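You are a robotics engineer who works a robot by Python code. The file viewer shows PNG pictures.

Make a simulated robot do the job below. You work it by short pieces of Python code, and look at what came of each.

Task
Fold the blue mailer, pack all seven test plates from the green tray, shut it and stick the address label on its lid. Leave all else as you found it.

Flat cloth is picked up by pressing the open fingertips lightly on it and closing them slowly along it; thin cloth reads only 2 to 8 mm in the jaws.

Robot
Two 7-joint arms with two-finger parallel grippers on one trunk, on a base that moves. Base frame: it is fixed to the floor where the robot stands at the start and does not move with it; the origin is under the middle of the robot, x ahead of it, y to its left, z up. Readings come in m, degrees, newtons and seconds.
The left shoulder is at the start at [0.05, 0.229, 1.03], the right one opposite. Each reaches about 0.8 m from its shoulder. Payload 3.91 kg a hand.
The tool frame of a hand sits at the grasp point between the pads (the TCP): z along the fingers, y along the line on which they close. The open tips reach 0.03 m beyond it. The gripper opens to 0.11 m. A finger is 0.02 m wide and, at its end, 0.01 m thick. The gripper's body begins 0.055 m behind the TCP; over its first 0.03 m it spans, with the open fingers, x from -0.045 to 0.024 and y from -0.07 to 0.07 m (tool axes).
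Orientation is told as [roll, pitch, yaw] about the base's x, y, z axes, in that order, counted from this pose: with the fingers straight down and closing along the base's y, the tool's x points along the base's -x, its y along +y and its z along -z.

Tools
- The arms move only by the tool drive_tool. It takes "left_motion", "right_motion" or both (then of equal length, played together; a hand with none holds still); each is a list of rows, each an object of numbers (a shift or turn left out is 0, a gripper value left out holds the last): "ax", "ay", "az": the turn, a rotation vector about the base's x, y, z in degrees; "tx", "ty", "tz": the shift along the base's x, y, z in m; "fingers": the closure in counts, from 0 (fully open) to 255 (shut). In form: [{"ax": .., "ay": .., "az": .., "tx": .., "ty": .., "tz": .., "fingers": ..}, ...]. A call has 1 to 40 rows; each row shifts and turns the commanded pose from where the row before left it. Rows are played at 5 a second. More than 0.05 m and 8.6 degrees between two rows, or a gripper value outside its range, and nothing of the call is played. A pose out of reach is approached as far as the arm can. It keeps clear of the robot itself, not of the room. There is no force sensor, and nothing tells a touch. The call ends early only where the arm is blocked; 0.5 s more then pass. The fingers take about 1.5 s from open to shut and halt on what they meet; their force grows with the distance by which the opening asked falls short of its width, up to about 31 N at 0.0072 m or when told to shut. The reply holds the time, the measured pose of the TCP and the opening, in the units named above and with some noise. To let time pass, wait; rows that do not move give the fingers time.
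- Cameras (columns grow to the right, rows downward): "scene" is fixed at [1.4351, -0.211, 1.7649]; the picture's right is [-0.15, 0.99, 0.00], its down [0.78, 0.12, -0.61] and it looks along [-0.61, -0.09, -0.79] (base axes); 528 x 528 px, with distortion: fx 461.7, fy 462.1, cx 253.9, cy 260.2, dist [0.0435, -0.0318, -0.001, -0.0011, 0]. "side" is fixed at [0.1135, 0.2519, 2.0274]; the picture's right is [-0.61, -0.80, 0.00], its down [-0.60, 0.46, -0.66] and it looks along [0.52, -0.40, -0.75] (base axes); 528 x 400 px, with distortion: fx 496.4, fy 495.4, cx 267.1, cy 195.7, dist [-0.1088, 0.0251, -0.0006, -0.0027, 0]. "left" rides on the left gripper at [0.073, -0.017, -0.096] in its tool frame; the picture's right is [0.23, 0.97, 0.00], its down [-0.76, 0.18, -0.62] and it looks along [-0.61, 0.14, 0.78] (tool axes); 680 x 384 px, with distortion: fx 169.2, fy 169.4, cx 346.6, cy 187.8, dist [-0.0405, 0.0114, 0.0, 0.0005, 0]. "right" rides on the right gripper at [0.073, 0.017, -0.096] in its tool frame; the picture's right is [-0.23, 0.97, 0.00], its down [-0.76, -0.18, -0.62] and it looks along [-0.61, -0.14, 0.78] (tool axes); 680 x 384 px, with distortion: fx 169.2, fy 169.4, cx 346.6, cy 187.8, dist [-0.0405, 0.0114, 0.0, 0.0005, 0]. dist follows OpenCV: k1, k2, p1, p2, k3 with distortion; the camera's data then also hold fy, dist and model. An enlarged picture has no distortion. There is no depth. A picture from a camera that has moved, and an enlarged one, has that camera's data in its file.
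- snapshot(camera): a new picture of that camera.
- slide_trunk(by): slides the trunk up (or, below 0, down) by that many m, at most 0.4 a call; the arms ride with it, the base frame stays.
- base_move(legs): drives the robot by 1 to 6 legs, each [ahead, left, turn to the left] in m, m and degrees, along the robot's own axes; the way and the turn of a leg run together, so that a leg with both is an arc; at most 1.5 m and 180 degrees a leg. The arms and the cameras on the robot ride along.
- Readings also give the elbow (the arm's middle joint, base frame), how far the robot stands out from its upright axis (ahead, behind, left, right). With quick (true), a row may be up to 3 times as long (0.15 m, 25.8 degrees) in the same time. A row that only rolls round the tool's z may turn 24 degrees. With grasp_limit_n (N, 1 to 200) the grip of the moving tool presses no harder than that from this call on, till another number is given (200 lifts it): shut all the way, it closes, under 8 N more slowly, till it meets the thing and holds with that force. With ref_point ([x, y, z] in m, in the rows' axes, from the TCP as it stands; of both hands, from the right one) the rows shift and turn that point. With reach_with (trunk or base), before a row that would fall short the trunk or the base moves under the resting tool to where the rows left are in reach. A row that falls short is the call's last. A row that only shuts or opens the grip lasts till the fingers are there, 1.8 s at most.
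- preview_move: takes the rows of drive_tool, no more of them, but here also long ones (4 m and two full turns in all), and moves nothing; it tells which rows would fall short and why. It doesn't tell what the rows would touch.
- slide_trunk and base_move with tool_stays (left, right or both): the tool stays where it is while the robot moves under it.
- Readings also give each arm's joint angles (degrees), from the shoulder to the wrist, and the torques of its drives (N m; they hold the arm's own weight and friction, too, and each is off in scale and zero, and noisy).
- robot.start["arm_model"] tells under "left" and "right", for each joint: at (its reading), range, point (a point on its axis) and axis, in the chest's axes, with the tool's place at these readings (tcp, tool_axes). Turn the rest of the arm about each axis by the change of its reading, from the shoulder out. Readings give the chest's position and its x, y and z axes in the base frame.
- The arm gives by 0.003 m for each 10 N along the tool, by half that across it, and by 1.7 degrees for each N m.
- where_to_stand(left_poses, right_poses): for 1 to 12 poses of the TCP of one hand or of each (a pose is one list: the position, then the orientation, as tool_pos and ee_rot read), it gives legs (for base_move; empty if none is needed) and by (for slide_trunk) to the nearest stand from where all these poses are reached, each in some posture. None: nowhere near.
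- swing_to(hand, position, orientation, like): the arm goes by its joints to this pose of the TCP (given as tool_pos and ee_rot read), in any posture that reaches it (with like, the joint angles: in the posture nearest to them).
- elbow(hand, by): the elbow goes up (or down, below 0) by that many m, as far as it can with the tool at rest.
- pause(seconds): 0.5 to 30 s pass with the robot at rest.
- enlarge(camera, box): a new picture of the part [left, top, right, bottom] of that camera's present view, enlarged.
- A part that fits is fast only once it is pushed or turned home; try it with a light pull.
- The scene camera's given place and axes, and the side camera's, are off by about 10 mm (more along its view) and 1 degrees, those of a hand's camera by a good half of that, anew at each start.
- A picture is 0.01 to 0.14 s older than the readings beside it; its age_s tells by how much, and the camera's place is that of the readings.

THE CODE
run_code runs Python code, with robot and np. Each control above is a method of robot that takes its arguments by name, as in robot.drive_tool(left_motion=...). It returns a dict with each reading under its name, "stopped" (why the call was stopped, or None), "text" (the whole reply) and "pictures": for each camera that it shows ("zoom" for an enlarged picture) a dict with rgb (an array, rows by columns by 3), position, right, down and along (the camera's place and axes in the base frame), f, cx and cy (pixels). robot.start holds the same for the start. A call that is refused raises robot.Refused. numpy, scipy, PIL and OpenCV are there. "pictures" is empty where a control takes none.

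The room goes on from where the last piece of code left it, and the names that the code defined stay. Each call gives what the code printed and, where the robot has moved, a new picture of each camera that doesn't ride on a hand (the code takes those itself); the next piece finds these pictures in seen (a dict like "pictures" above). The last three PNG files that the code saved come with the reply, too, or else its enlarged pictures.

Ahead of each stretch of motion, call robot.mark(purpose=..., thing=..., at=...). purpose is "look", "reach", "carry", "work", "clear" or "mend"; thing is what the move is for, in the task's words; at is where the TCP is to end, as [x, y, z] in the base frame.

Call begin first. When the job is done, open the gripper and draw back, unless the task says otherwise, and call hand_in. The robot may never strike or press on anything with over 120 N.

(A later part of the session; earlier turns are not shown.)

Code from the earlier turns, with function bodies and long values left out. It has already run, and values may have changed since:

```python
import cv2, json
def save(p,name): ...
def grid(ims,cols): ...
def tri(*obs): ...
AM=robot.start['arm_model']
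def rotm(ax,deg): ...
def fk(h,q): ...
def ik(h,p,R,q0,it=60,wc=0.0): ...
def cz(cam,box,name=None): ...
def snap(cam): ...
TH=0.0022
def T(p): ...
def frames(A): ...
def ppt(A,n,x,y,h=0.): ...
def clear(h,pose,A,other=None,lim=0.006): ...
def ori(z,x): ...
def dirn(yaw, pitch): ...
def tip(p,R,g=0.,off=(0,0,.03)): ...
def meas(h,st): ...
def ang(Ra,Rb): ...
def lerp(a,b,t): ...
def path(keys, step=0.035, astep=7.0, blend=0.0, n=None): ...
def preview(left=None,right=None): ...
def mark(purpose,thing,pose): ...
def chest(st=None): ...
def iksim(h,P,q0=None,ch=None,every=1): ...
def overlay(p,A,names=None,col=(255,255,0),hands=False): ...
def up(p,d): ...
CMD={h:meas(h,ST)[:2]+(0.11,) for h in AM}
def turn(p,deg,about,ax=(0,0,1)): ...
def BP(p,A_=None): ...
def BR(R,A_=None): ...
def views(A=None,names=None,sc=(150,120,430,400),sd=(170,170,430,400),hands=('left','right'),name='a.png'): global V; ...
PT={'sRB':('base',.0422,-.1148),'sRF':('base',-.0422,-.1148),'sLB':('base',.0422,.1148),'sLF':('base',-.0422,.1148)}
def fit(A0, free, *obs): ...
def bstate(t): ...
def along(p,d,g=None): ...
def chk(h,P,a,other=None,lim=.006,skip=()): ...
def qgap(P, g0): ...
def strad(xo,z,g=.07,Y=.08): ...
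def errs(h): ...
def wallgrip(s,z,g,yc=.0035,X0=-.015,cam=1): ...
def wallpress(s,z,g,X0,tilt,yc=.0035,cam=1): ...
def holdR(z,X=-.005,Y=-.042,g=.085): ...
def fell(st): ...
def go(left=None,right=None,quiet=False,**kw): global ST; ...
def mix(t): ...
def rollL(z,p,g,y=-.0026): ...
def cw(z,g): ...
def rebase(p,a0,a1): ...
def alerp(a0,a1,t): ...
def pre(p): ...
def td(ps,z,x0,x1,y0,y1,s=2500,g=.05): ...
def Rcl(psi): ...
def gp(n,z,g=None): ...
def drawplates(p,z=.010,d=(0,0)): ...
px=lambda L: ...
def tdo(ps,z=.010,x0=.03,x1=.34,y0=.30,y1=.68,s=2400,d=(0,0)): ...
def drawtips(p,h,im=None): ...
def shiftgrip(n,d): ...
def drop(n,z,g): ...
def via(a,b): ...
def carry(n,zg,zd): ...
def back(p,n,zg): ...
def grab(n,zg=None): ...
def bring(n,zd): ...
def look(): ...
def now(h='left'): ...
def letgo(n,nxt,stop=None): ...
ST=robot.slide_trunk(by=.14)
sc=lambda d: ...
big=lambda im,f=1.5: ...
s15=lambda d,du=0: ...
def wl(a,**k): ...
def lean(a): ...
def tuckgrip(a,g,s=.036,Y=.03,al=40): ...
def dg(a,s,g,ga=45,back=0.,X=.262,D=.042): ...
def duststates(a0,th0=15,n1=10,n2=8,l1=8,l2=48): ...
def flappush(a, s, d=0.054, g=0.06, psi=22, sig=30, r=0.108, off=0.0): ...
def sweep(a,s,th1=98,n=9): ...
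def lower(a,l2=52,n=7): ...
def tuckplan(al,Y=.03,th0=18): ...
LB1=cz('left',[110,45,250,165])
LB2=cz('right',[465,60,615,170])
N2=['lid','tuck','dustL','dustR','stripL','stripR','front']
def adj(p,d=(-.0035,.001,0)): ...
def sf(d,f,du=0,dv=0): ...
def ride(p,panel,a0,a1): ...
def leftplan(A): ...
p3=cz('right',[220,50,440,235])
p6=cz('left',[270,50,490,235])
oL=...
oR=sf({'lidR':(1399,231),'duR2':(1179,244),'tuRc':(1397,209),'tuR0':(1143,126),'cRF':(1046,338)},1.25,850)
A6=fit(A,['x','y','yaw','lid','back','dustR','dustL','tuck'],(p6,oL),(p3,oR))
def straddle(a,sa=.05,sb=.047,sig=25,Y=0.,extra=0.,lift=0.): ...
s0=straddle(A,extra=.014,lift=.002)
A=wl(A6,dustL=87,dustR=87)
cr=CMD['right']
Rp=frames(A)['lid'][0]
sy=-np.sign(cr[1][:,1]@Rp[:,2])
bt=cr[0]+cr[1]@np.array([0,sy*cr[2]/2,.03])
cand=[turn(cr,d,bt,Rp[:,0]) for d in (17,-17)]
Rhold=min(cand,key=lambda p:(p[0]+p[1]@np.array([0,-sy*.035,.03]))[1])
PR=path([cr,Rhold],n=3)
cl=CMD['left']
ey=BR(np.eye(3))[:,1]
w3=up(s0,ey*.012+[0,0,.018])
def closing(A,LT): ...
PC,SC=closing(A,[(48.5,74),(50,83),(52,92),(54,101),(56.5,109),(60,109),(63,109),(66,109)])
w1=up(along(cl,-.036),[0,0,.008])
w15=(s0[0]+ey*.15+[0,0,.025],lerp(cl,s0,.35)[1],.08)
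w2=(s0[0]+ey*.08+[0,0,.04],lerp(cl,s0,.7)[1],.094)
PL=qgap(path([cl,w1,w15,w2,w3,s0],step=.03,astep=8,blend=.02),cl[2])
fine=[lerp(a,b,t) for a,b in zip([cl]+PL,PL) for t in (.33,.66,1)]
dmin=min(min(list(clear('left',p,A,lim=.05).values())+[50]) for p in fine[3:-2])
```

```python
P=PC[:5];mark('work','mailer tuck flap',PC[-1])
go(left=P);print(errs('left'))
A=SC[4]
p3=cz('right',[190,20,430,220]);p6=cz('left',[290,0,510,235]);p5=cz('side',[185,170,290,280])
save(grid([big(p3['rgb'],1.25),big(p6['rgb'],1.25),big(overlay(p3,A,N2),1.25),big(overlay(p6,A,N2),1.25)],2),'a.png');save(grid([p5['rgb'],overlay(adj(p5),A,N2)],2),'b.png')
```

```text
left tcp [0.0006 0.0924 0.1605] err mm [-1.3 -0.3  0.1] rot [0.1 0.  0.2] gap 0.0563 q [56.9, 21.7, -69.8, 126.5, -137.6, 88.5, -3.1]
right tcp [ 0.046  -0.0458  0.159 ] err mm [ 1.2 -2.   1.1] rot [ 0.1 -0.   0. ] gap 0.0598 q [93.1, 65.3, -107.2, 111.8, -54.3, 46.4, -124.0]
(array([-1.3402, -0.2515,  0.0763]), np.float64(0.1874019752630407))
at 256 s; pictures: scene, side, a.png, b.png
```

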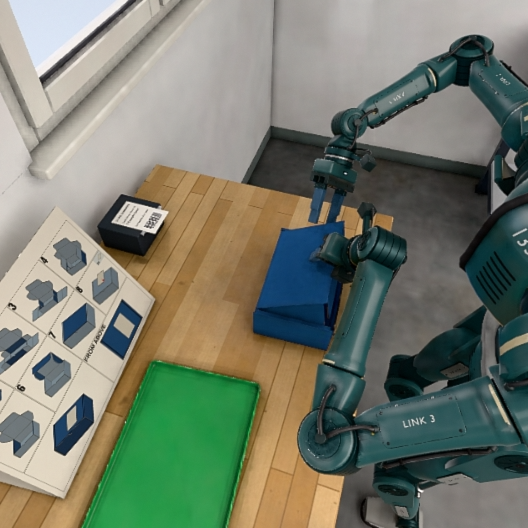

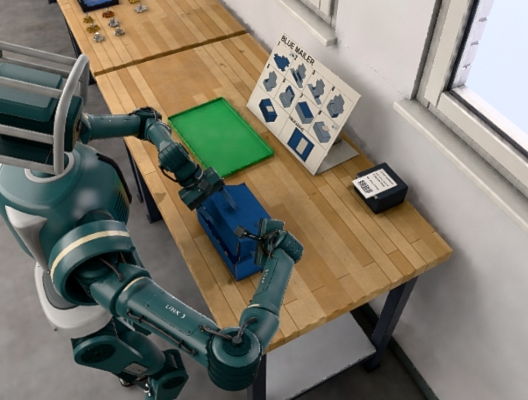

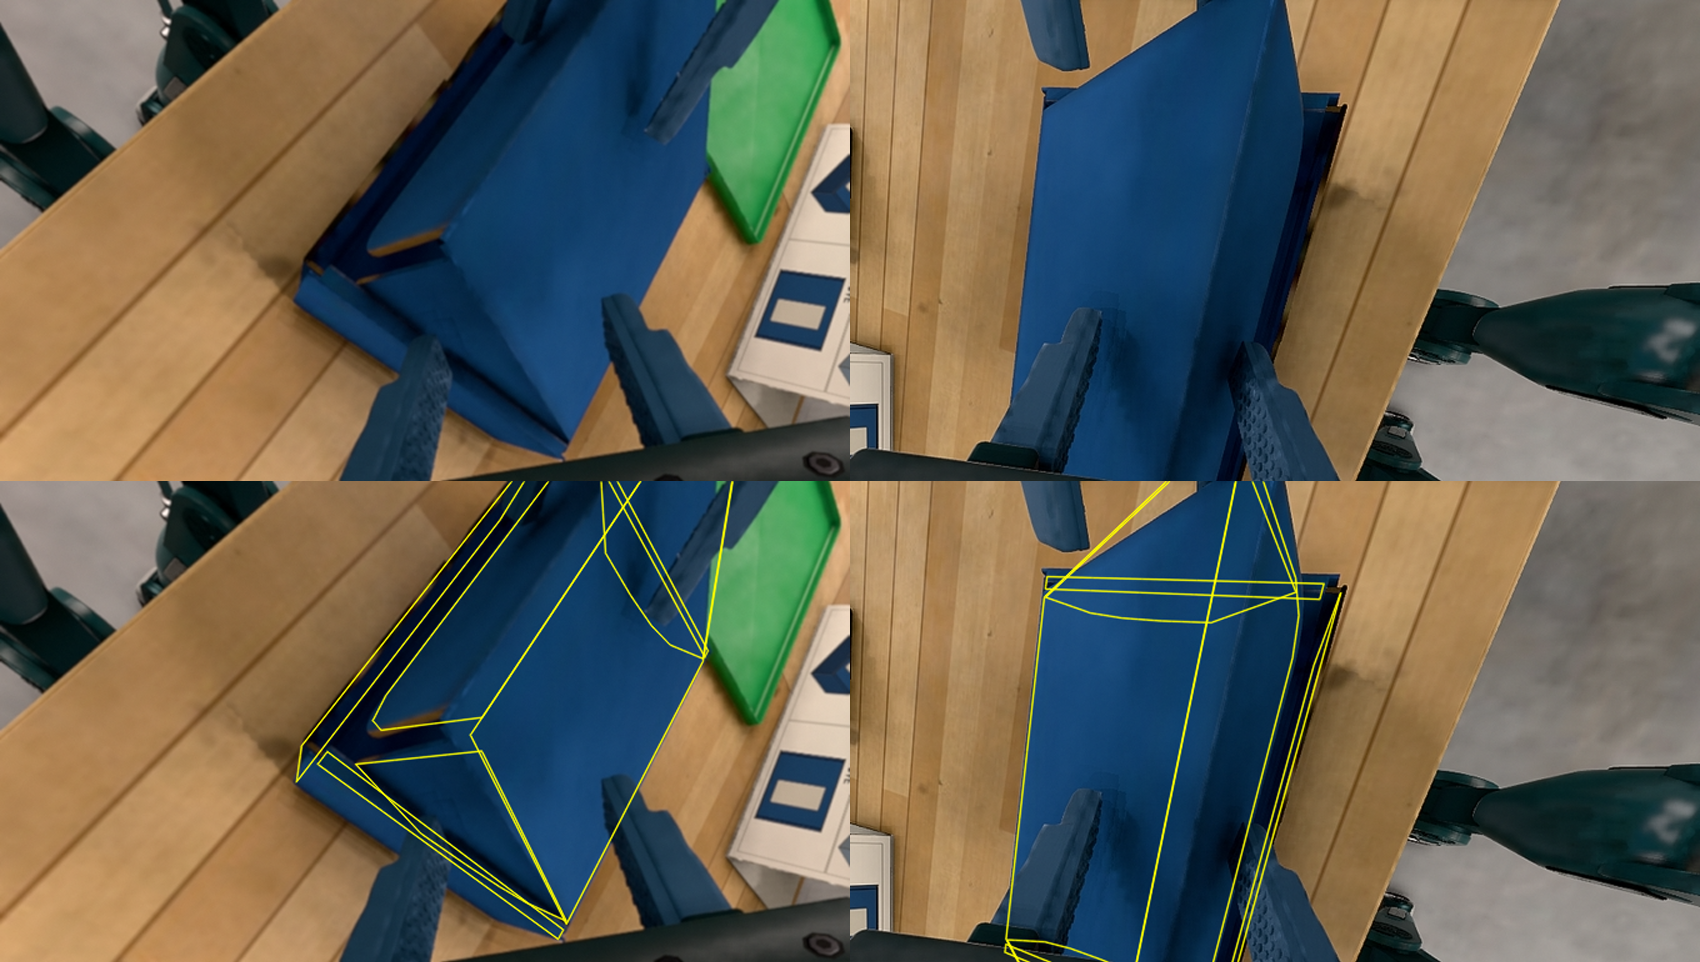

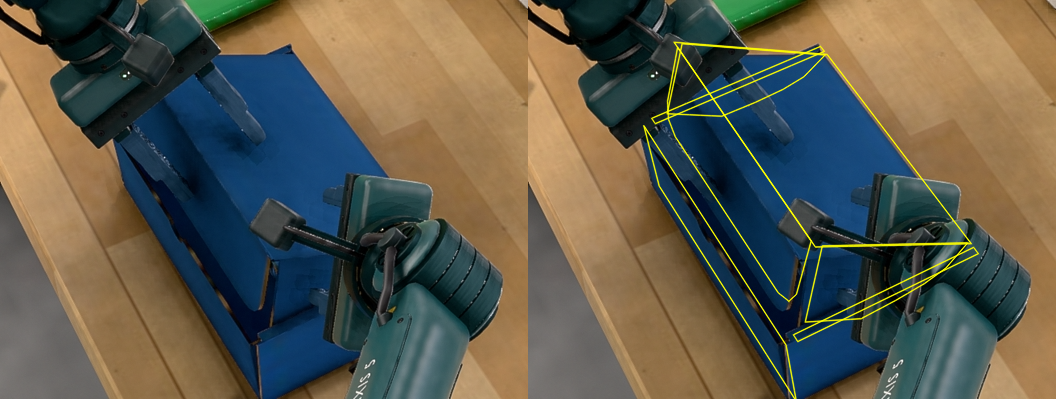

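```python
oR=sf({'lidR':(439,254),'tuRc':(446,238),'tuR0':(383,252),'duR2':(357,280),'cRF':(294,304),'fwR':(305,264)},1.25)
oD={'tuRc':(273,259),'lidR':(279,263),'tuR0':(259,309),'duR2':(273,328),'fwR':(256,342),'swLB':(290,45)}
oL=sf({'swRB':(1044,89),'fwR':(1344,106)},1.25,850)
A7=fit(A,['x','y','yaw','lid','back','tuck'],(p3,oR),(adj(p5),oD),(p6,oL));print(lean(A7))
print('tip',BR(np.eye(3),A7).T@(ppt(A7,'tuck',.397,0,-TH/2)-BP((0,0,0),A7)),clear('left',meas('left',ST),A7,lim=.02))
p7=cz('right',[240,30,360,160])
save(grid([overlay(p3,A7,N2),overlay(p6,A7,N2),overlay(adj(p5),A7,N2),p7['rgb']],2),'a.png')
```

```text
{'x': 0.0537, 'y': 0.0828, 'yaw': 3.0, 'lid': 60.3, 'back': 91.1, 'tuck': 106.9} rms 2.6 {'tuR0': [3.9, -2.4], 'duR2': [3.9, 1.9], 'swRB': [-2.0, 5.5]}
61.40835230163504
tip [-0.0757 -0.      0.0806] {'tip-:lid': 8.0, 'tip+:tuck': -0.4, 'fing+:tuck': 13.7}
at 256 s; pictures: a.png
```

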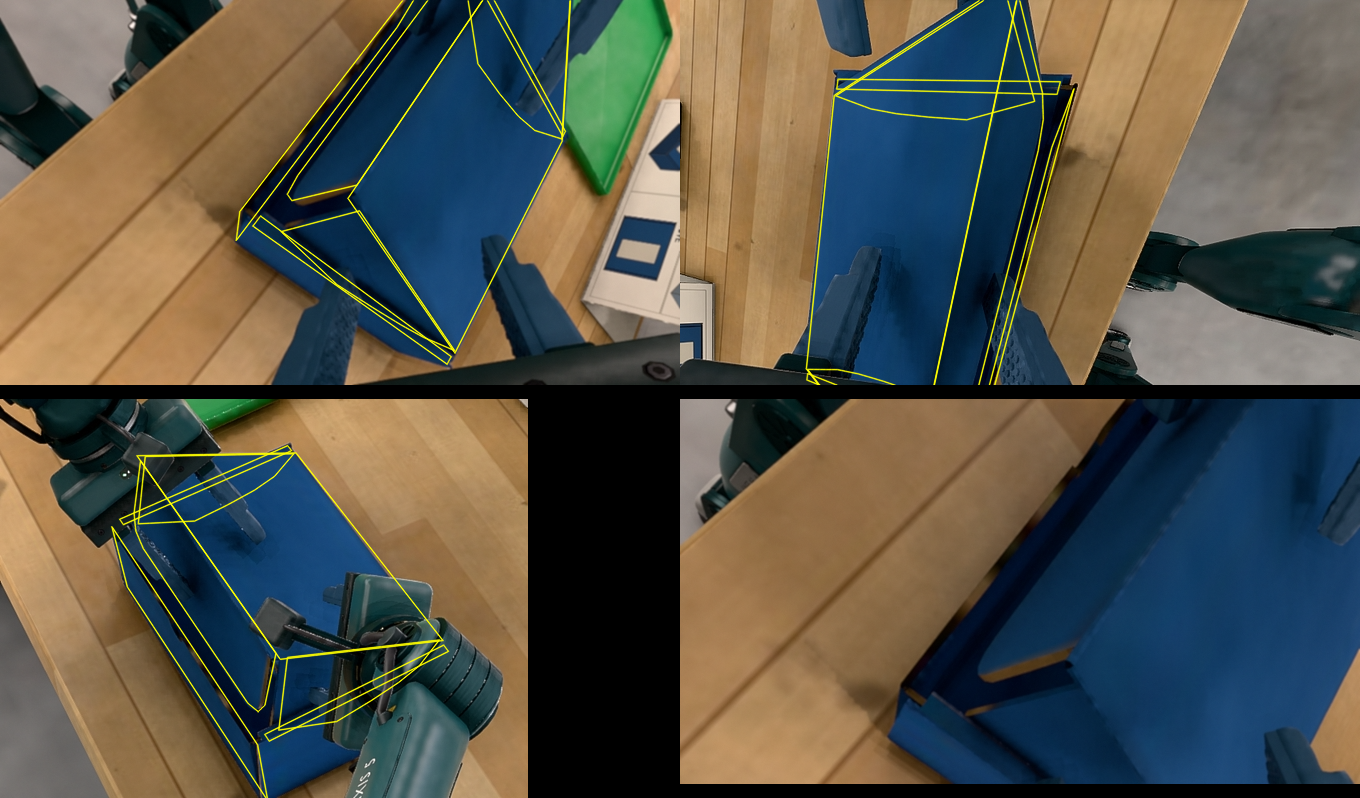

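```python
from scipy.optimize import brentq
A=wl(A7,back=91.5,lid=A7['lid']-.4);G=CMD['left'][2]
def st2(l,t):
    a=wl(A,lid=l+90-A['back'],tuck=t);sb=brentq(lambda b:straddle(a,sa=.041,sb=b)[2]-G-.001,.02,.08)
    p=straddle(a,sa=.041,sb=sb);return (p[0],p[1],G),a,sb
P1=[];S1=[]
for l,t in ((63.5,106),(67.5,105),(71.5,104)):
    p,a,sb=st2(l,t);P1.append(p);S1.append(a)
print('sb',sb,'pitch',np.degrees(np.arctan2(-p[1][2,2],(BR(np.eye(3)).T@p[1][:,2])[0])))
def lidpress(a,pitch,sb,g,sig=25,Y=0.,dz=0.):
    ey=BR(np.eye(3),a)[:,1];u=BR(np.eye(3),a)@dirn(0,pitch);sg=np.radians(sig);n=np.cross(u,ey);n*=np.sign(n@BR(np.eye(3),a)[:,0])
    z=np.cos(sg)*u-np.sin(sg)*ey;x=-np.cos(sg)*ey-np.sin(sg)*u;m=-frames(a)['lid'][0][:,2]
    c=ppt(a,'lid',.318-sb,Y,-TH/2)+n*.0045+m*(.009*abs(x@m)+.0042*abs(n@m)-.0045*(n@m)+dz)
    return tip(c-n*(g/2+.0045),ori(z,x),g)
p0=np.degrees(np.arctan2(-p[1][2,2],(BR(np.eye(3)).T@p[1][:,2])[0]))
S2=[wl(A,lid=l+90-A['back'],tuck=t) for l,t in ((73,92),(75.5,91),(79,90),(83,88),(87,87),(90,86),(91.5,86))]
P2=[lidpress(a,pt,sb-.001*i,G) for i,(a,pt) in enumerate(zip(S2,[p0+8,p0+16,p0+24,p0+32,p0+40,p0+46,p0+47]))]
for p,a in zip(P1+P2,S1+S2): print(round(lean(a),1),p[0],clear('left',p,a,other=CMD['right'],lim=.012))
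print([round(ang(a[1],b[1]),1) for a,b in zip([CMD['left']]+P1+P2,P1+P2)]);preview(left=P1+P2)
chk('right',[CMD['right']]*10,S1+S2,lim=.02)
```

```text
sb 0.04845792759723009 pitch 62.406231171423634
63.5 [-0.0001  0.0927  0.1504] {'tip-:lid': -1.0, 'tip+:tuck': -0.1}
67.5 [-0.0054  0.0924  0.1413] {'tip-:lid': -0.3, 'tip+:tuck': -0.1}
71.5 [-0.01    0.0922  0.1318] {'tip+:front': 4.3, 'tip-:lid': 0.3, 'tip+:tuck': -0.1}
73.0 [-0.0063  0.0924  0.1345] {'tip+:front': 9.6, 'tip-:lid': -0.5, 'tip+:tuck': -3.3, 'fing+:tuck': 9.7}
75.5 [-0.006   0.0924  0.1355] {'tip+:lid': 10.5, 'fing+:lid': 11.9, 'tip-:lid': 0.2, 'tip+:tuck': 0.9, 'fing+:tuck': 11.9}
79.0 [-0.0054  0.0924  0.134 ] {'tip+:lid': 8.9, 'tip-:lid': 0.4, 'tip+:tuck': 5.9}
83.0 [-0.0041  0.0925  0.1307] {'tip+:lid': 9.4, 'tip-:lid': -0.4, 'tip+:tuck': 9.4}
87.0 [-0.0017  0.0926  0.1278] {'tip-:lid': -0.2}
90.0 [0.0004 0.0927 0.1252] {'tip-:lid': -0.6}
91.5 [-0.0002  0.0927  0.1228] {'tip-:lid': -0.4}
[np.float64(5.7), np.float64(4.2), np.float64(4.2), np.float64(8.0), np.float64(8.0), np.float64(8.0), np.float64(8.0), np.float64(8.0), np.float64(6.0), np.float64(1.0)]
left 10 every row is in reach
right 10 rows; closest {'tip-:lid': (6.1, 2), 'tip-:dustR': (6.5, 0)}
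at 256 s; pictures: scene, side
```

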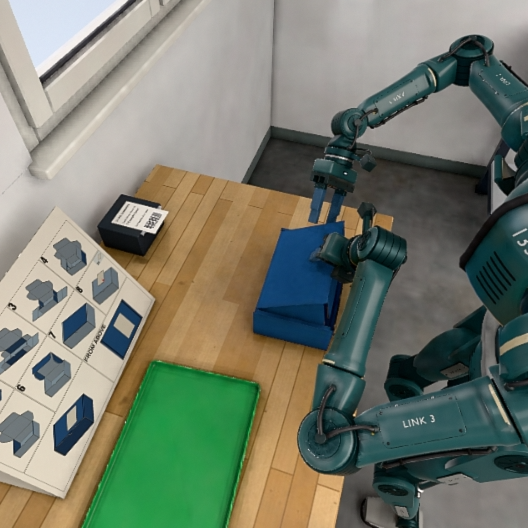

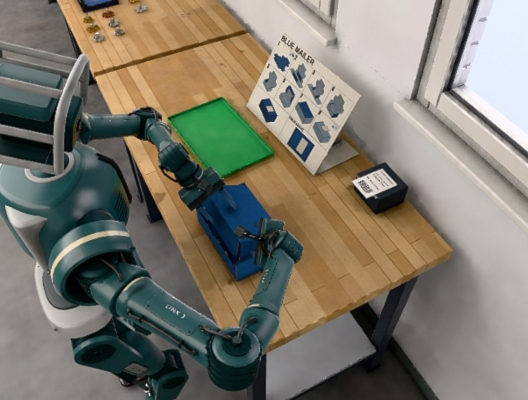

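```python
S2=[wl(A,lid=l+90-A['back'],tuck=t) for l,t in ((73,92),(75.5,91),(79,90),(83,88),(87,87),(89.5,86),(90.6,86))]
P2=[lidpress(a,pt,sb-.001*i,G) for i,(a,pt) in enumerate(zip(S2,[p0+8,p0+16,p0+24,p0+32,p0+37,p0+38,p0+38]))]
chk('left',P2,S2,lim=.008)
mark('work','mailer lid',P2[-1])
go(left=P1+P2);print(errs('left'),ST['left_joint torques'])
A=S2[-1]
p3=cz('right',[190,20,430,220]);p6=cz('left',[290,0,510,235]);p5=cz('side',[185,170,290,280]);p4=cz('scene',[235,210,365,360])
save(grid([p3['rgb'],p6['rgb'],overlay(p3,A,N2),overlay(p6,A,N2)],2),'a.png');save(grid([p5['rgb'],p4['rgb']],2),'b.png')
```

```text
left 7 rows; closest {'tip-:lid': (-0.6, 6), 'tip+:tuck': (-3.3, 0)}
left tcp [-0.0042  0.0915  0.1218] err mm [ 1.1 -0.9  1.6] rot [ 0.4 -0.5  0.1] gap 0.0563 q [53.2, 19.6, -61.9, 107.7, -106.3, 88.8, -8.7]
right tcp [ 0.0466 -0.046   0.1587] err mm [ 1.7 -2.2  0.8] rot [ 0.1 -0.   0. ] gap 0.0598 q [93.1, 65.3, -107.2, 111.8, -54.3, 46.4, -124.0]
(array([ 1.0669, -0.9661,  1.616 ]), np.float64(0.1874019752630407)) [10.66, -0.45, 4.79, 2.97, 0.54, -0.03, 0.09]
at 258 s; pictures: scene, side, a.png, b.png
```

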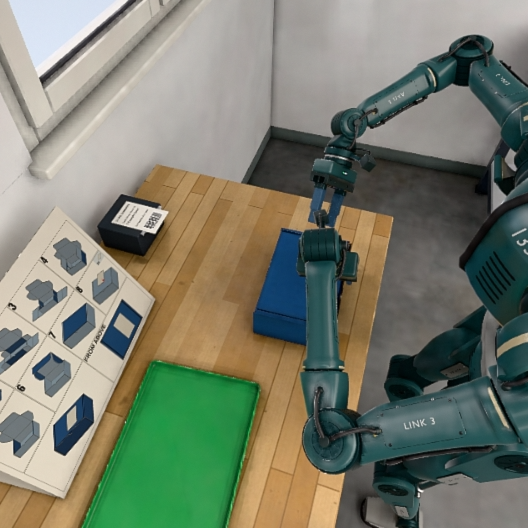

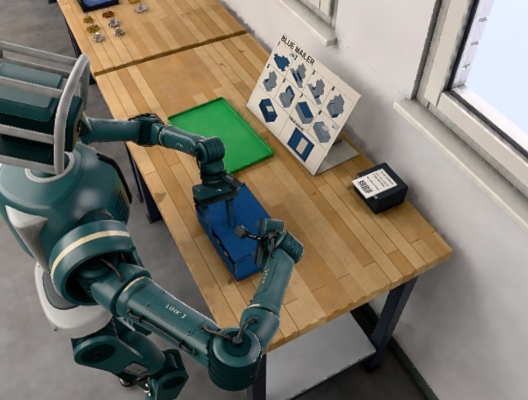

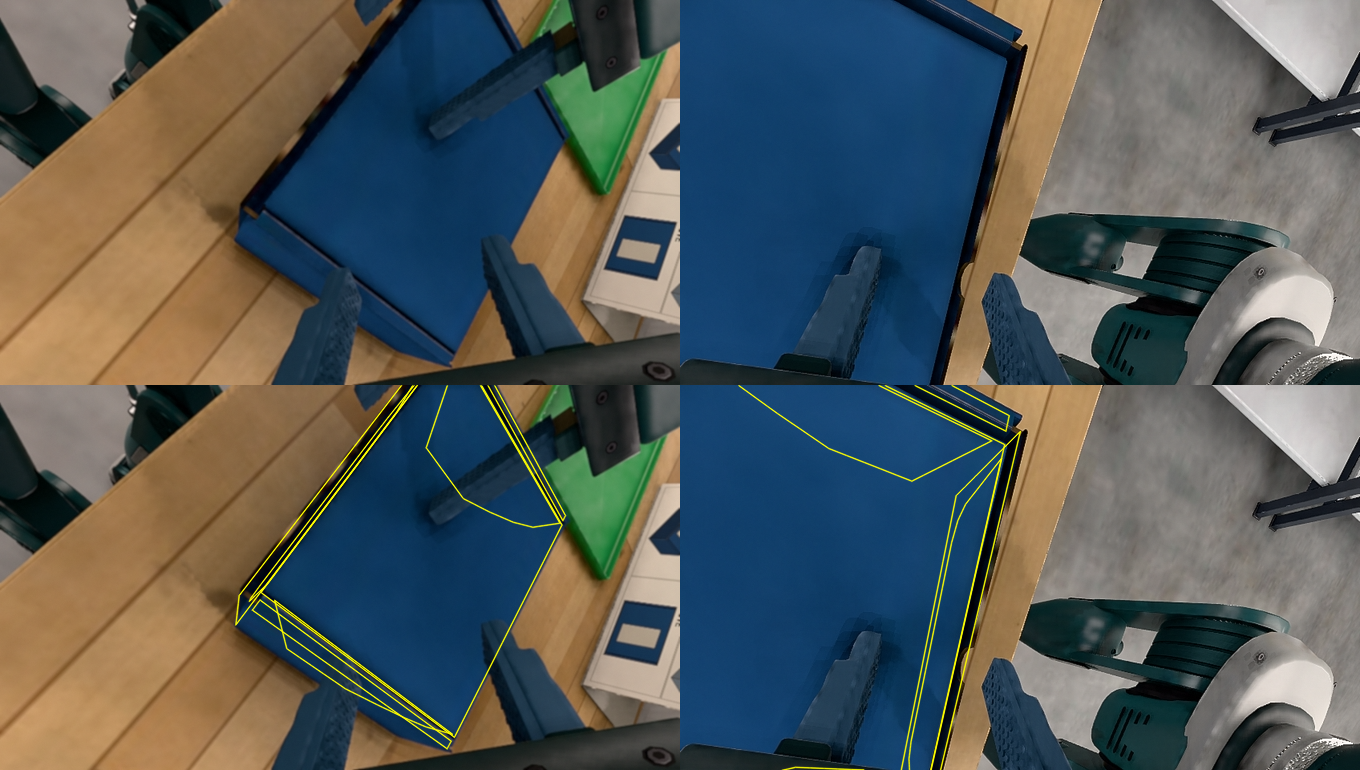

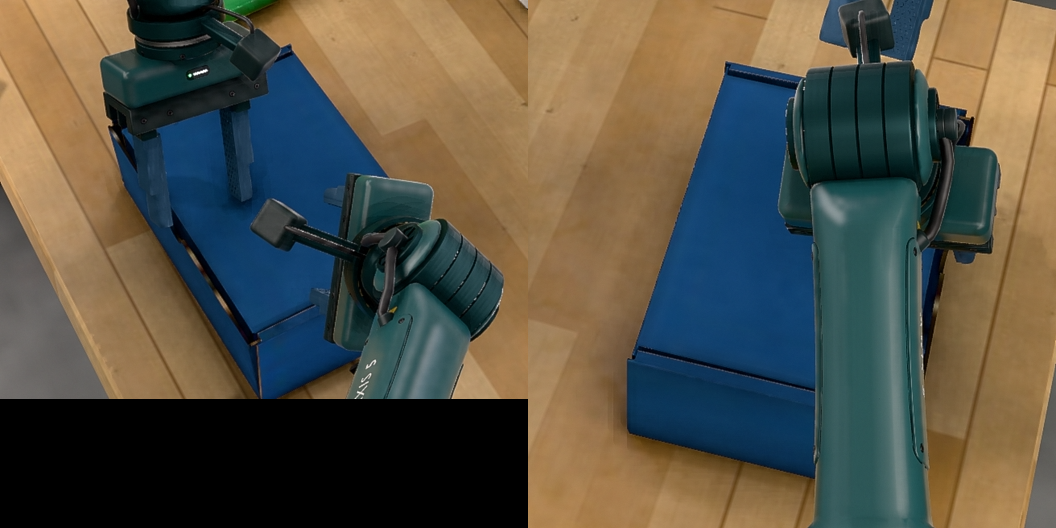

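```python
p7=cz('right',[260,105,360,225]);p8=cz('left',[380,0,480,100])
save(grid([p7['rgb'],p8['rgb']],2),'a.png')
E1=cz('scene',[92,185,177,262]);E2=cz('side',[345,155,415,220])
save(grid([big(LB1['rgb'],1.25),big(LB2['rgb'],1.25),big(E1['rgb'],1.25),big(E2['rgb'],1.5)],2),'b.png')
```

```text
at 258 s; pictures: a.png, b.png
```

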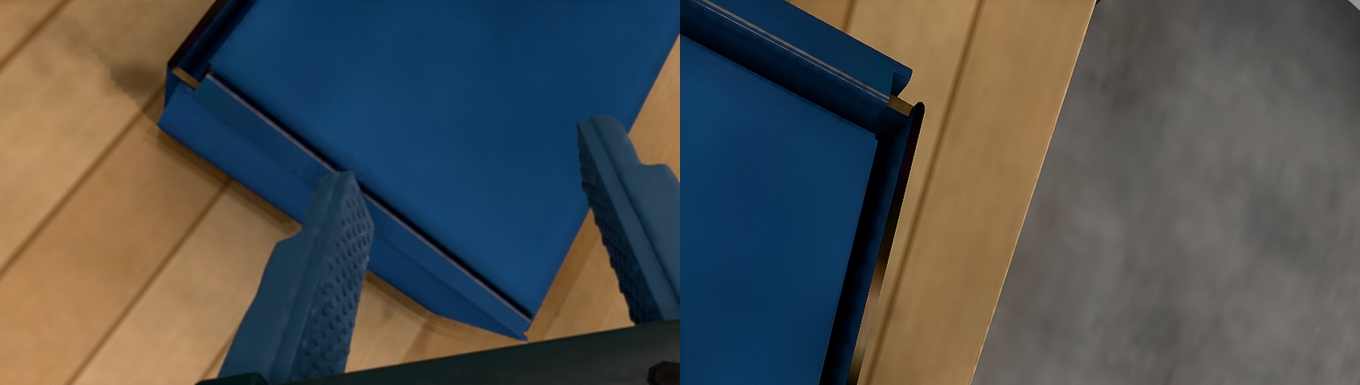

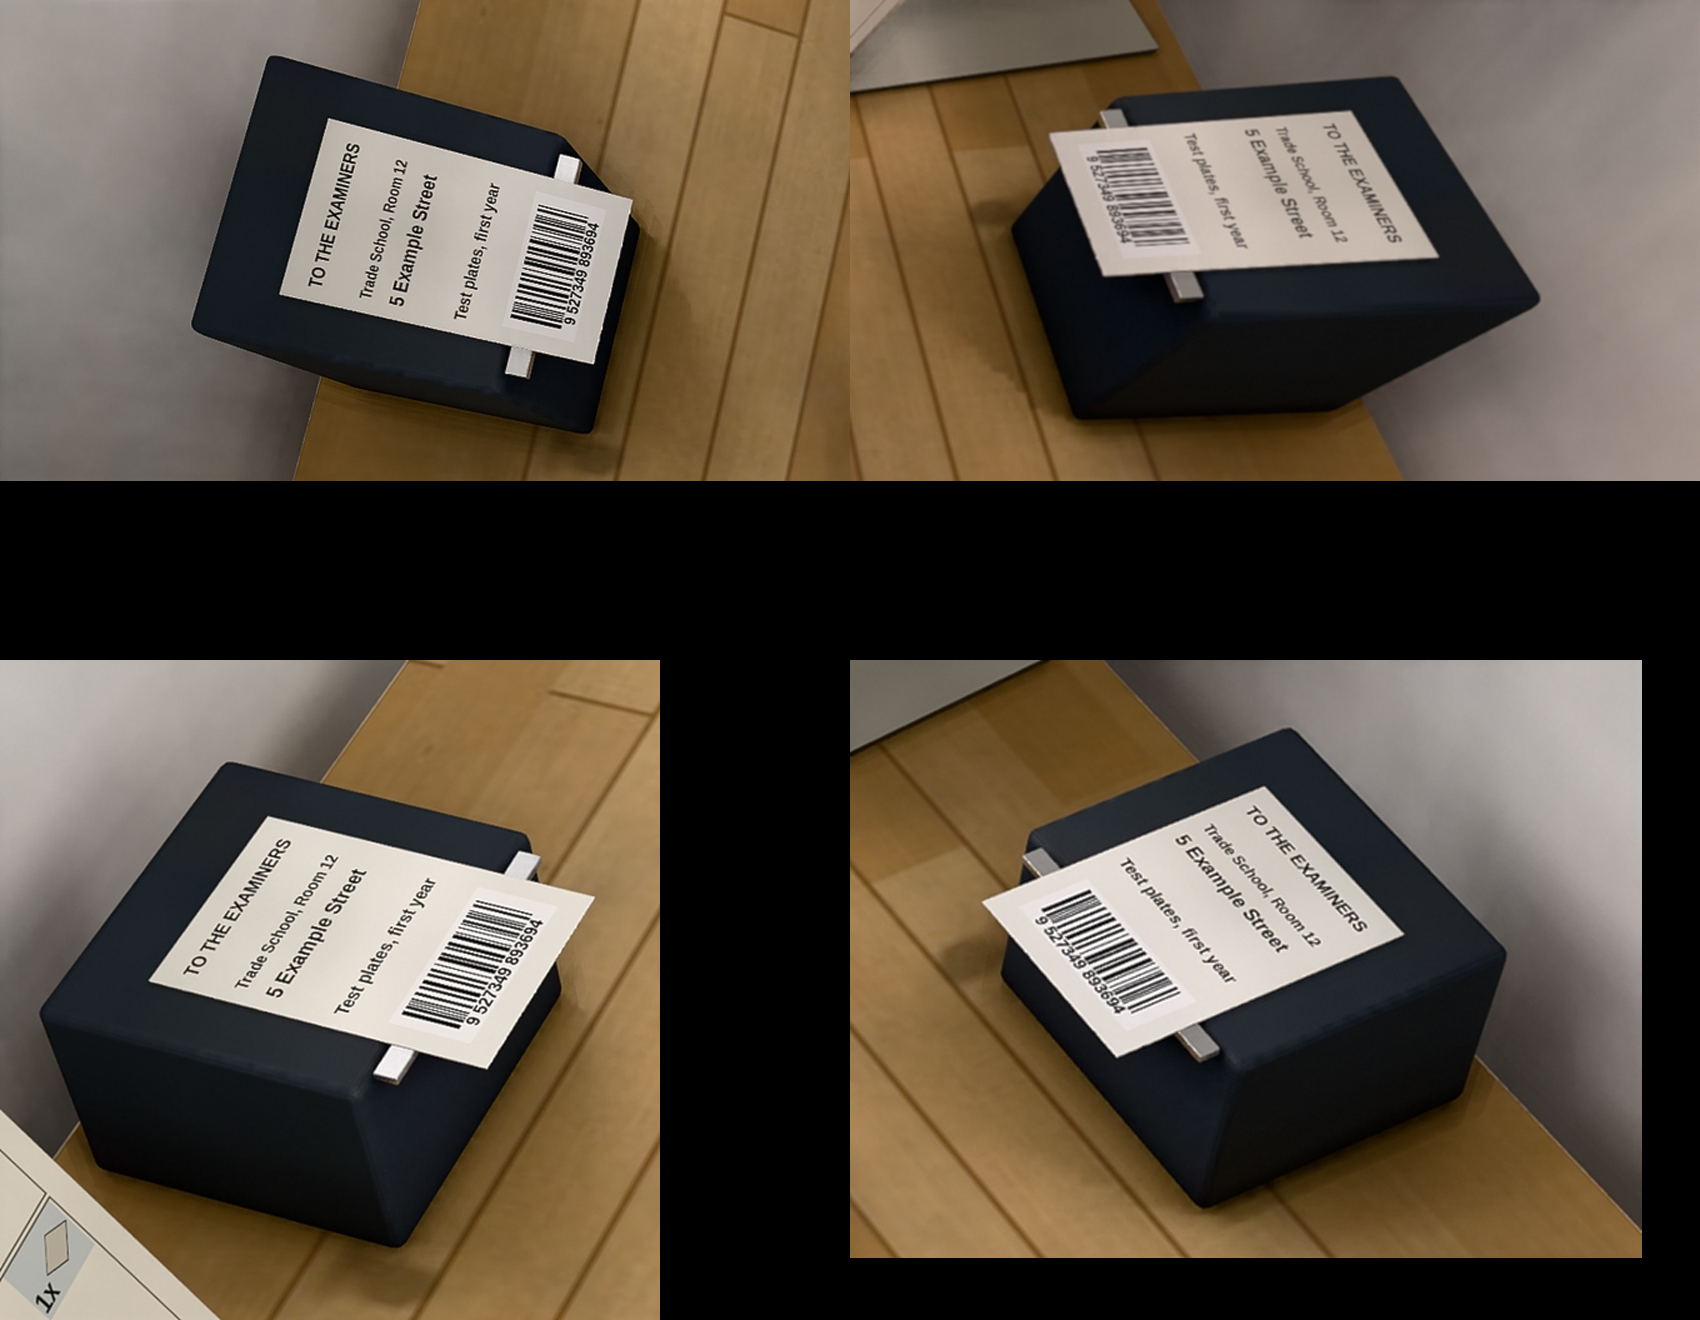

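```python
oa=sf({'fr':(328,119),'fl':(280,295),'nl':(594,363),'nr':(632,200),'br':(580,158),'bl':(530,377),'dl':(592,433),'dr':(640,228)},1.25)
ob=sf({'fl':(1352,110),'fr':(1439,257),'nr':(1103,276),'nl':(1049,132),'bl':(1100,111),'br':(1178,298),'dr':(1076,417),'dl':(1011,230)},1.25,850)
oc=sf({'fr':(267,816),'fl':(149,980),'nl':(488,1069),'nr':(595,897),'br':(541,857),'bl':(399,1079),'dl':(400,1246),'dr':(562,990)},1.25,0,660)
od=sf({'fl':(1265,786),'fr':(1404,934),'nr':(1116,1057),'nl':(982,902),'bl':(1024,856),'br':(1202,1057),'dr':(1205,1207),'dl':(1001,973)},1.5,850,660)
for k in oa:
    a,e=tri((LB1,oa[k]),(LB2,ob[k]));b,e2=tri((E1,oc[k]),(E2,od[k]));print(k,T(a),e,T(b),e2)
# the card's top view, for where the label goes
K=cz('scene',[92,290,152,368]);save(big(K['rgb'],1.6),'a.png')
```

```text
fr [ 0.5272 -0.0101  0.0793] [0.0018, 0.0018] [ 0.5335 -0.0106  0.0761] [0.0008, 0.0008]
fl [0.5274 0.0655 0.0794] [0.0017, 0.0017] [0.5343 0.0654 0.0762] [0.0008, 0.0008]
nl [0.4139 0.066  0.0791] [0.0017, 0.0017] [0.4195 0.0666 0.0757] [0.0006, 0.0006]
nr [ 0.4141 -0.0095  0.0781] [0.0017, 0.0017] [ 0.4186 -0.0095  0.076 ] [0.0007, 0.0007]
br [ 0.4368 -0.0218  0.0784] [0.002, 0.002] [ 0.4434 -0.0218  0.0748] [0.0004, 0.0004]
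bl [0.4375 0.0773 0.0777] [0.0013, 0.0013] [0.4441 0.0778 0.0749] [0.0003, 0.0003]
dl [0.4486 0.0855 0.0032] [0.0014, 0.0014] [0.4536 0.0871 0.0025] [0.0006, 0.0006]
dr [ 0.4465 -0.0297  0.0061] [0.0012, 0.0012] [ 0.4526 -0.0307  0.0019] [0.0003, 0.0003]
at 258 s; pictures: a.png
```

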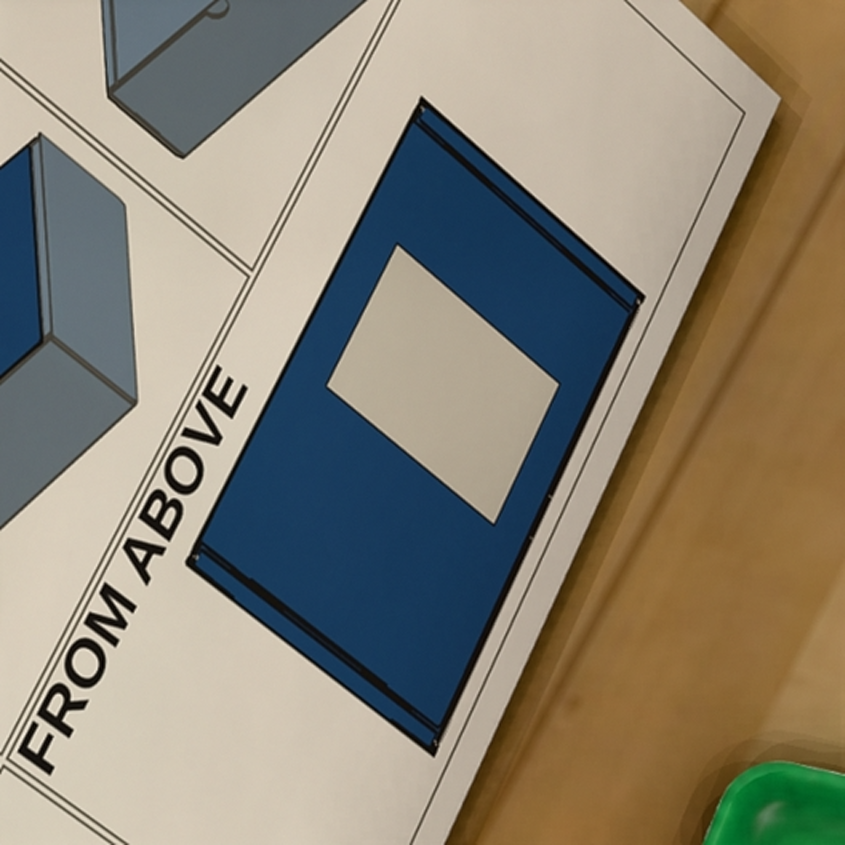

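```python
Hm=cv2.getPerspectiveTransform(np.float32([(187,564),(423,98),(644,297),(435,755)]),np.float32([(.0815,.1226),(.0815,-.1226),(-.0815,-.1226),(-.0815,.1226)]))
LBc=cv2.perspectiveTransform(np.float32([[(327,386),(397,243),(559,383),(494,524)]]),Hm)[0];print(LBc,LBc.mean(0))
def labR(yaw,pitch):
    # fingers ahead, closing up and down, camera on the left; the pads' plane is tilted about the label's cross axis only
    Ry=rotm((0,1,0),pitch);return Ry@ori(dirn(yaw,0),(0,1,0))
ZL=.0785
for yaw,pitch in ((8,12),(15,15)):
    gL=tip((.431,.026,ZL),labR(yaw,pitch),.03);preL=along(gL,-.06)
    c=CMD['right'];k1=(up(c,[.02,-.035,.02])[0],lerp(c,preL,.12)[1],.06);k2=(np.array([.22,-.05,.175]),lerp(c,preL,.7)[1],.04)
    PR=qgap(path([c,k1,k2,preL],step=.04,astep=8,blend=.04),.06)
    print(yaw,pitch,len(PR));chk('right',PR,A,lim=.03);preview(right=PR+path([preL,gL],step=.02));qs=iksim('right',PR+path([preL,gL],step=.02),every=4)
```

```text
[[ 0.0582  0.018 ]
 [ 0.0588 -0.058 ]
 [-0.0571 -0.0581]
 [-0.0572  0.018 ]] [ 0.0007 -0.02  ]
8 12 11
right 11 rows; closest {'wrist:back': (15.4, 10), 'wrist:lid': (15.5, 10), 'wrist:bearR': (17.4, 10), 'wrist:dustR': (16.2, 10), 'wrist:sideR': (14.7, 10), 'wrist:stripR': (15.5, 10), 'wrist:innerR': (15.5, 10)}
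right 14 right hand would fall short: row 10, 11 (row 10: joint 5 at its end (1 is at the shoulder); short by 0.025 m and 4.0 degrees; another posture of the arm reaches the last pose; with reach_with the robot looks for a place from which the rows are in reach)
0 [  88   70  -99  113  -59   45 -121] err 0.0000 margin 31 elbow [-0.2  -0.39  0.36]
4 [  76   63  -89  110 -111   24  -71] err 0.0000 margin 34 elbow [-0.17 -0.37  0.33]
8 [  34   23  -34   88 -164   35  -64] err 0.0117 margin 0 elbow [-0.15 -0.21  0.13]
12 [  44  -18   19   46 -162   12 -134] err 0.0000 margin 2 elbow [-0.1  -0.01  0.16]
13 [  51  -14   15   32 -152    5 -138] err 0.0000 margin 9 elbow [-0.07 -0.03  0.19]
15 15 10
right 10 rows; closest {'wrist:sideR': (29.5, 9)}
right 13 every row is in reach
0 [  88   70  -99  112  -58   45 -122] err 0.0000 margin 32 elbow [-0.2  -0.39  0.36]
4 [  76   61  -90  106 -108   21  -73] err 0.0000 margin 38 elbow [-0.16 -0.37  0.32]
8 [  40   23  -40   77 -162   27  -63] err 0.0000 margin 2 elbow [-0.12 -0.21  0.15]
12 [  52   -1  -21   32 -143    8 -109] err 0.0000 margin 21 elbow [-0.06 -0.09  0.19]
at 258 s; pictures: scene, side
```

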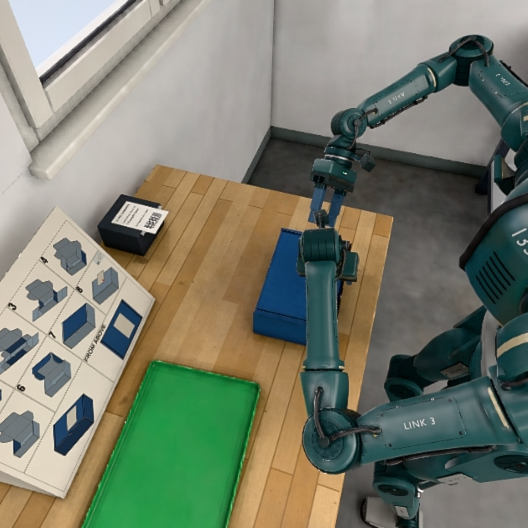

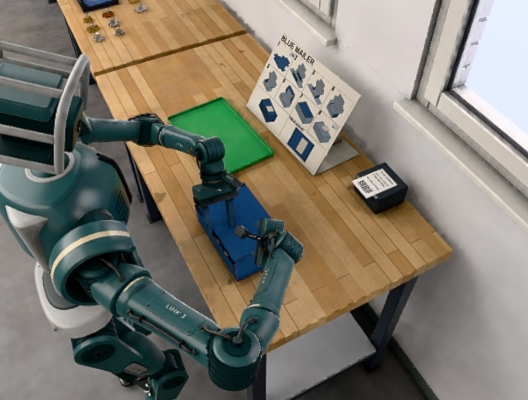

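```python
def labR(yaw,pitch,cam=1): return rotm((0,1,0),pitch)@ori(dirn(yaw,0),(0,cam,0))
c_,Rc_=chest();qR=np.array(ST['right_joint angles'])
def fkT(h,q,ch=None):
    c,Rc=ch or chest();p,R,pts,ax=fk(h,q);return Rc@p+c,Rc@R,np.array(pts)@Rc.T+c
def boxdist(P,a=None):
    a=a or A;Q=(np.atleast_2d(P)-BP((0,0,.0435),a))@BR(np.eye(3),a);return np.linalg.norm(np.maximum(np.abs(Q)-[.085,.123,.0435],0),axis=1)
def armgap(h,q,ch=None):
    p,R,pts=fkT(h,q,ch);w=p-R[:,2]*.19;F=np.linspace(pts[3],w,12);return round(float(boxdist(F).min()-.045),3)
for cam in (1,-1):
    gL=tip((.431,.028,ZL),labR(10,12,cam),.03);sw=up(along(gL,-.05),.035)
    for q0 in ([75,35,-85,60,10,-35,100 if cam>0 else -80],):
        q,e,m=ik('right',Rc_.T@(sw[0]-c_),Rc_.T@sw[1],q0,it=80);print('cam',cam,np.round(q),e,m,'elbow',fkT('right',q)[2][3])
        for t in np.linspace(0,1,7):
            qq=qR+(q-qR)*t;p,R,pts=fkT('right',qq);print(round(t,2),np.round(p,3),clear('right',(p,R,.06),A,lim=.025),armgap('right',qq))
        qs=iksim('right',path([sw,along(gL,-.035),gL],step=.02),q0=q,every=2);print([armgap('right',x) for x in qs])
```

```text
cam 1 [ 50.  17. -54.  65. -16. -28. 157.] 5.2170010193281275e-05 14.923623468149827 elbow [-0.0826 -0.1803  0.1787]
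0.0 [ 0.046 -0.044  0.16 ] {} 0.203
0.17 [0.115 0.006 0.19 ] {} 0.187
0.33 [0.181 0.046 0.222] {} 0.166
0.5 [0.242 0.066 0.246] {} 0.143
0.67 [0.297 0.063 0.246] {} 0.116
0.83 [0.339 0.041 0.209] {} 0.082
1.0 [0.354 0.014 0.13 ] {} 0.038
0 [ 44   9 -38  60 -16 -22 141] err 0.0000 margin 31 elbow [-0.1  -0.14  0.15]
2 [ 45  -1 -22  45 -16 -11 123] err 0.0000 margin 22 elbow [-0.09 -0.09  0.16]
3 [ 51  -5 -14  32 -17  -4 117] err 0.0000 margin 18 elbow [-0.07 -0.07  0.18]
[0.019, 0.004, 0.001, 0.007]
cam -1 [ 50.  17. -54.  65. -16. -28. -23.] 5.219068902419724e-05 40.20833604324655 elbow [-0.0826 -0.1803  0.1787]
0.0 [ 0.046 -0.044  0.16 ] {} 0.203
0.17 [0.115 0.006 0.19 ] {} 0.187
0.33 [0.181 0.046 0.222] {} 0.166
0.5 [0.242 0.066 0.246] {} 0.143
0.67 [0.297 0.063 0.246] {} 0.116
0.83 [0.339 0.041 0.209] {} 0.082
1.0 [0.354 0.014 0.13 ] {} 0.038
0 [ 49  15 -52  60 -20 -24 -21] err 0.0000 margin 38 elbow [-0.08 -0.17  0.17]
2 [ 51   8 -48  45 -32 -16 -14] err 0.0000 margin 31 elbow [-0.07 -0.13  0.18]
3 [ 54   1 -40  32 -47  -9  -7] err 0.0000 margin 24 elbow [-0.06 -0.1   0.19]
[0.022, 0.007, 0.005, 0.01]
at 258 s; pictures: none, as the robot has not moved
```

```python
def circle(h,pose,q0,ch=None,n=60,dq=3.,sgn=1):
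    c,Rc=ch or chest();p,R=Rc.T@(pose[0]-c),Rc.T@pose[1];q,e,m=ik(h,p,R,q0,it=80);out=[q];prev=None
    for k in range(n):
        pp,RR,pts,axs=fk(h,q);J=np.r_[np.cross(axs,pp-pts).T,.2*axs.T];v=np.linalg.svd(J)[2][-1]
        if prev is None: v=v*np.sign(v[2])*sgn
        elif v@prev<0: v=-v
        prev=v;q,e,m=ik(h,p,R,q+v*dq,it=15)
        if e>.002 or m<3: break
        out.append(q)
    return out
cam=-1
gL=tip((.431,.028,ZL),labR(10,12,cam),.03);sw=up(along(gL,-.05),.035)
for nm,pose in (('swing',sw),('pick',gL)):
    print(nm)
    for q in circle('right',pose,[50,17,-54,65,-16,-28,-23],sgn=-1,dq=4)[::5]: print(np.round(q),np.round(fkT('right',q)[2][3],3),armgap('right',q))
pl=tip(BP((-.04,-.02,.099)),BR(labR(10,7,cam)),0)
for d in (.11,.16):
    ch=(c_-[d,0,0],Rc_);print('place',d)
    for q in circle('right',pl,[20,30,-40,120,0,-50,-20],ch=ch,sgn=-1,dq=4)[::6]: print(np.round(q),np.round(fkT('right',q,ch)[2][3],3),armgap('right',q,ch))
```

```text
swing
[ 50.  17. -54.  65. -16. -28. -23.] [-0.082 -0.181  0.179] 0.038
[ 56.  21. -66.  65. -17. -30.  -9.] [-0.07  -0.196  0.204] 0.04
[ 63.  23. -80.  65. -18. -32.   4.] [-0.057 -0.205  0.233] 0.041
[ 70.  23. -93.  65. -17. -34.  16.] [-0.044 -0.206  0.264] 0.041
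[  78.   22. -107.   65.  -16.  -36.   28.] [-0.033 -0.201  0.295] 0.041
[  85.   19. -121.   65.  -14.  -38.   40.] [-0.023 -0.187  0.325] 0.041
[  91.   14. -135.   65.  -12.  -40.   52.] [-0.015 -0.166  0.354] 0.041
pick
[ 53.   0. -37.  32. -46.  -8. -11.] [-0.062 -0.094  0.192] 0.009
[ 56.   3. -49.  32. -48. -11.   4.] [-0.056 -0.104  0.2  ] 0.011
[ 59.   5. -64.  32. -47. -14.  17.] [-0.049 -0.113  0.212] 0.014
[ 63.   6. -79.  32. -43. -17.  28.] [-0.042 -0.119  0.227] 0.016
[ 67.   7. -94.  32. -38. -20.  38.] [-0.034 -0.12   0.242] 0.02
[  71.    6. -110.   32.  -32.  -22.   48.] [-0.028 -0.116  0.258] 0.023
[  75.    4. -126.   32.  -26.  -24.   58.] [-0.023 -0.108  0.273] 0.026
[  78.    1. -141.   32.  -19.  -26.   68.] [-0.019 -0.095  0.286] 0.028
place 0.11
[  7.  25. -47. 117. -44. -44. -24.] [-0.381 -0.223  0.082] 0.129
[ 18.  32. -61. 117. -45. -53. -12.] [-0.335 -0.256  0.11 ] 0.129
[ 31.  37. -75. 117. -43. -62.  -2.] [-0.29  -0.274  0.145] 0.129
[ 45.  38. -91. 117. -41. -69.   7.] [-0.249 -0.279  0.183] 0.129
[  59.   36. -106.  117.  -37.  -76.   17.] [-0.21  -0.273  0.224] 0.129
[  71.   32. -121.  117.  -32.  -83.   27.] [-0.174 -0.253  0.268] 0.129
[  83.   24. -134.  117.  -25.  -89.   38.] [-0.145 -0.217  0.313] 0.129
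place 0.16
[ 14.  23. -46. 109. -39. -41. -24.] [-0.395 -0.212  0.086] 0.129
[ 25.  30. -60. 109. -40. -49. -11.] [-0.355 -0.245  0.117] 0.129
[ 37.  34. -74. 109. -39. -56.  -0.] [-0.316 -0.264  0.154] 0.129
[ 50.  36. -90. 109. -37. -63.  10.] [-0.279 -0.27   0.195] 0.129
[  63.   34. -106.  109.  -33.  -70.   20.] [-0.245 -0.263  0.238] 0.129
[  75.   30. -121.  109.  -28.  -76.   31.] [-0.214 -0.244  0.284] 0.129
[  86.   22. -135.  109.  -22.  -81.   42.] [-0.189 -0.208  0.33 ] 0.129
at 258 s; pictures: none, as the robot has not moved
```

```python
RPr=ori(dirn(0,62),(1,0,1))
Lw=tip((.14,.245,.165),ori(dirn(-8,62),(1,0,1)),.034)
c=CMD['left'];PL=qgap(path([c,up(c,.035),lerp(up(c,.06),Lw,.5),Lw],step=.03,astep=8.3,blend=.02),c[2])
cr=CMD['right'];r1=up(cr,[.015,-.012,.035])[:2]+(.032,)
PR=qgap(path([cr,r1],n=4),cr[2])
chk('left',PL,A,other=r1,lim=.025);chk('right',PR,A,lim=.025);preview(left=PL)
mark('clear','mailer lid',Lw)
go(left=PL,right=PR)
p4=cz('scene',[235,210,365,360]);p5=cz('side',[185,170,300,290]);p3=snap('right');p6=snap('left')
save(grid([big(p4['rgb'],1.5),big(p5['rgb'],1.5)],2),'b.png');save(grid([p6['rgb'],p3['rgb']],2),'a.png')
```

```text
left 12 rows; closest {}
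right 4 rows; closest {}
left 12 every row is in reach
left tcp [0.1272 0.2467 0.1907] err mm [ 1.2 -0.3 -0.8] rot [-0.1  0.1  0.2] gap 0.034 q [58.8, 31.9, -52.9, 112.5, -133.3, 100.3, 57.8]
right tcp [ 0.0603 -0.0568  0.1935] err mm [ 0.4 -1.   0.6] rot [0.1 0.2 0.2] gap 0.0319 q [96.0, 65.6, -104.0, 109.0, -51.5, 52.5, -123.6]
at 261 s; pictures: scene, side, b.png, a.png
```

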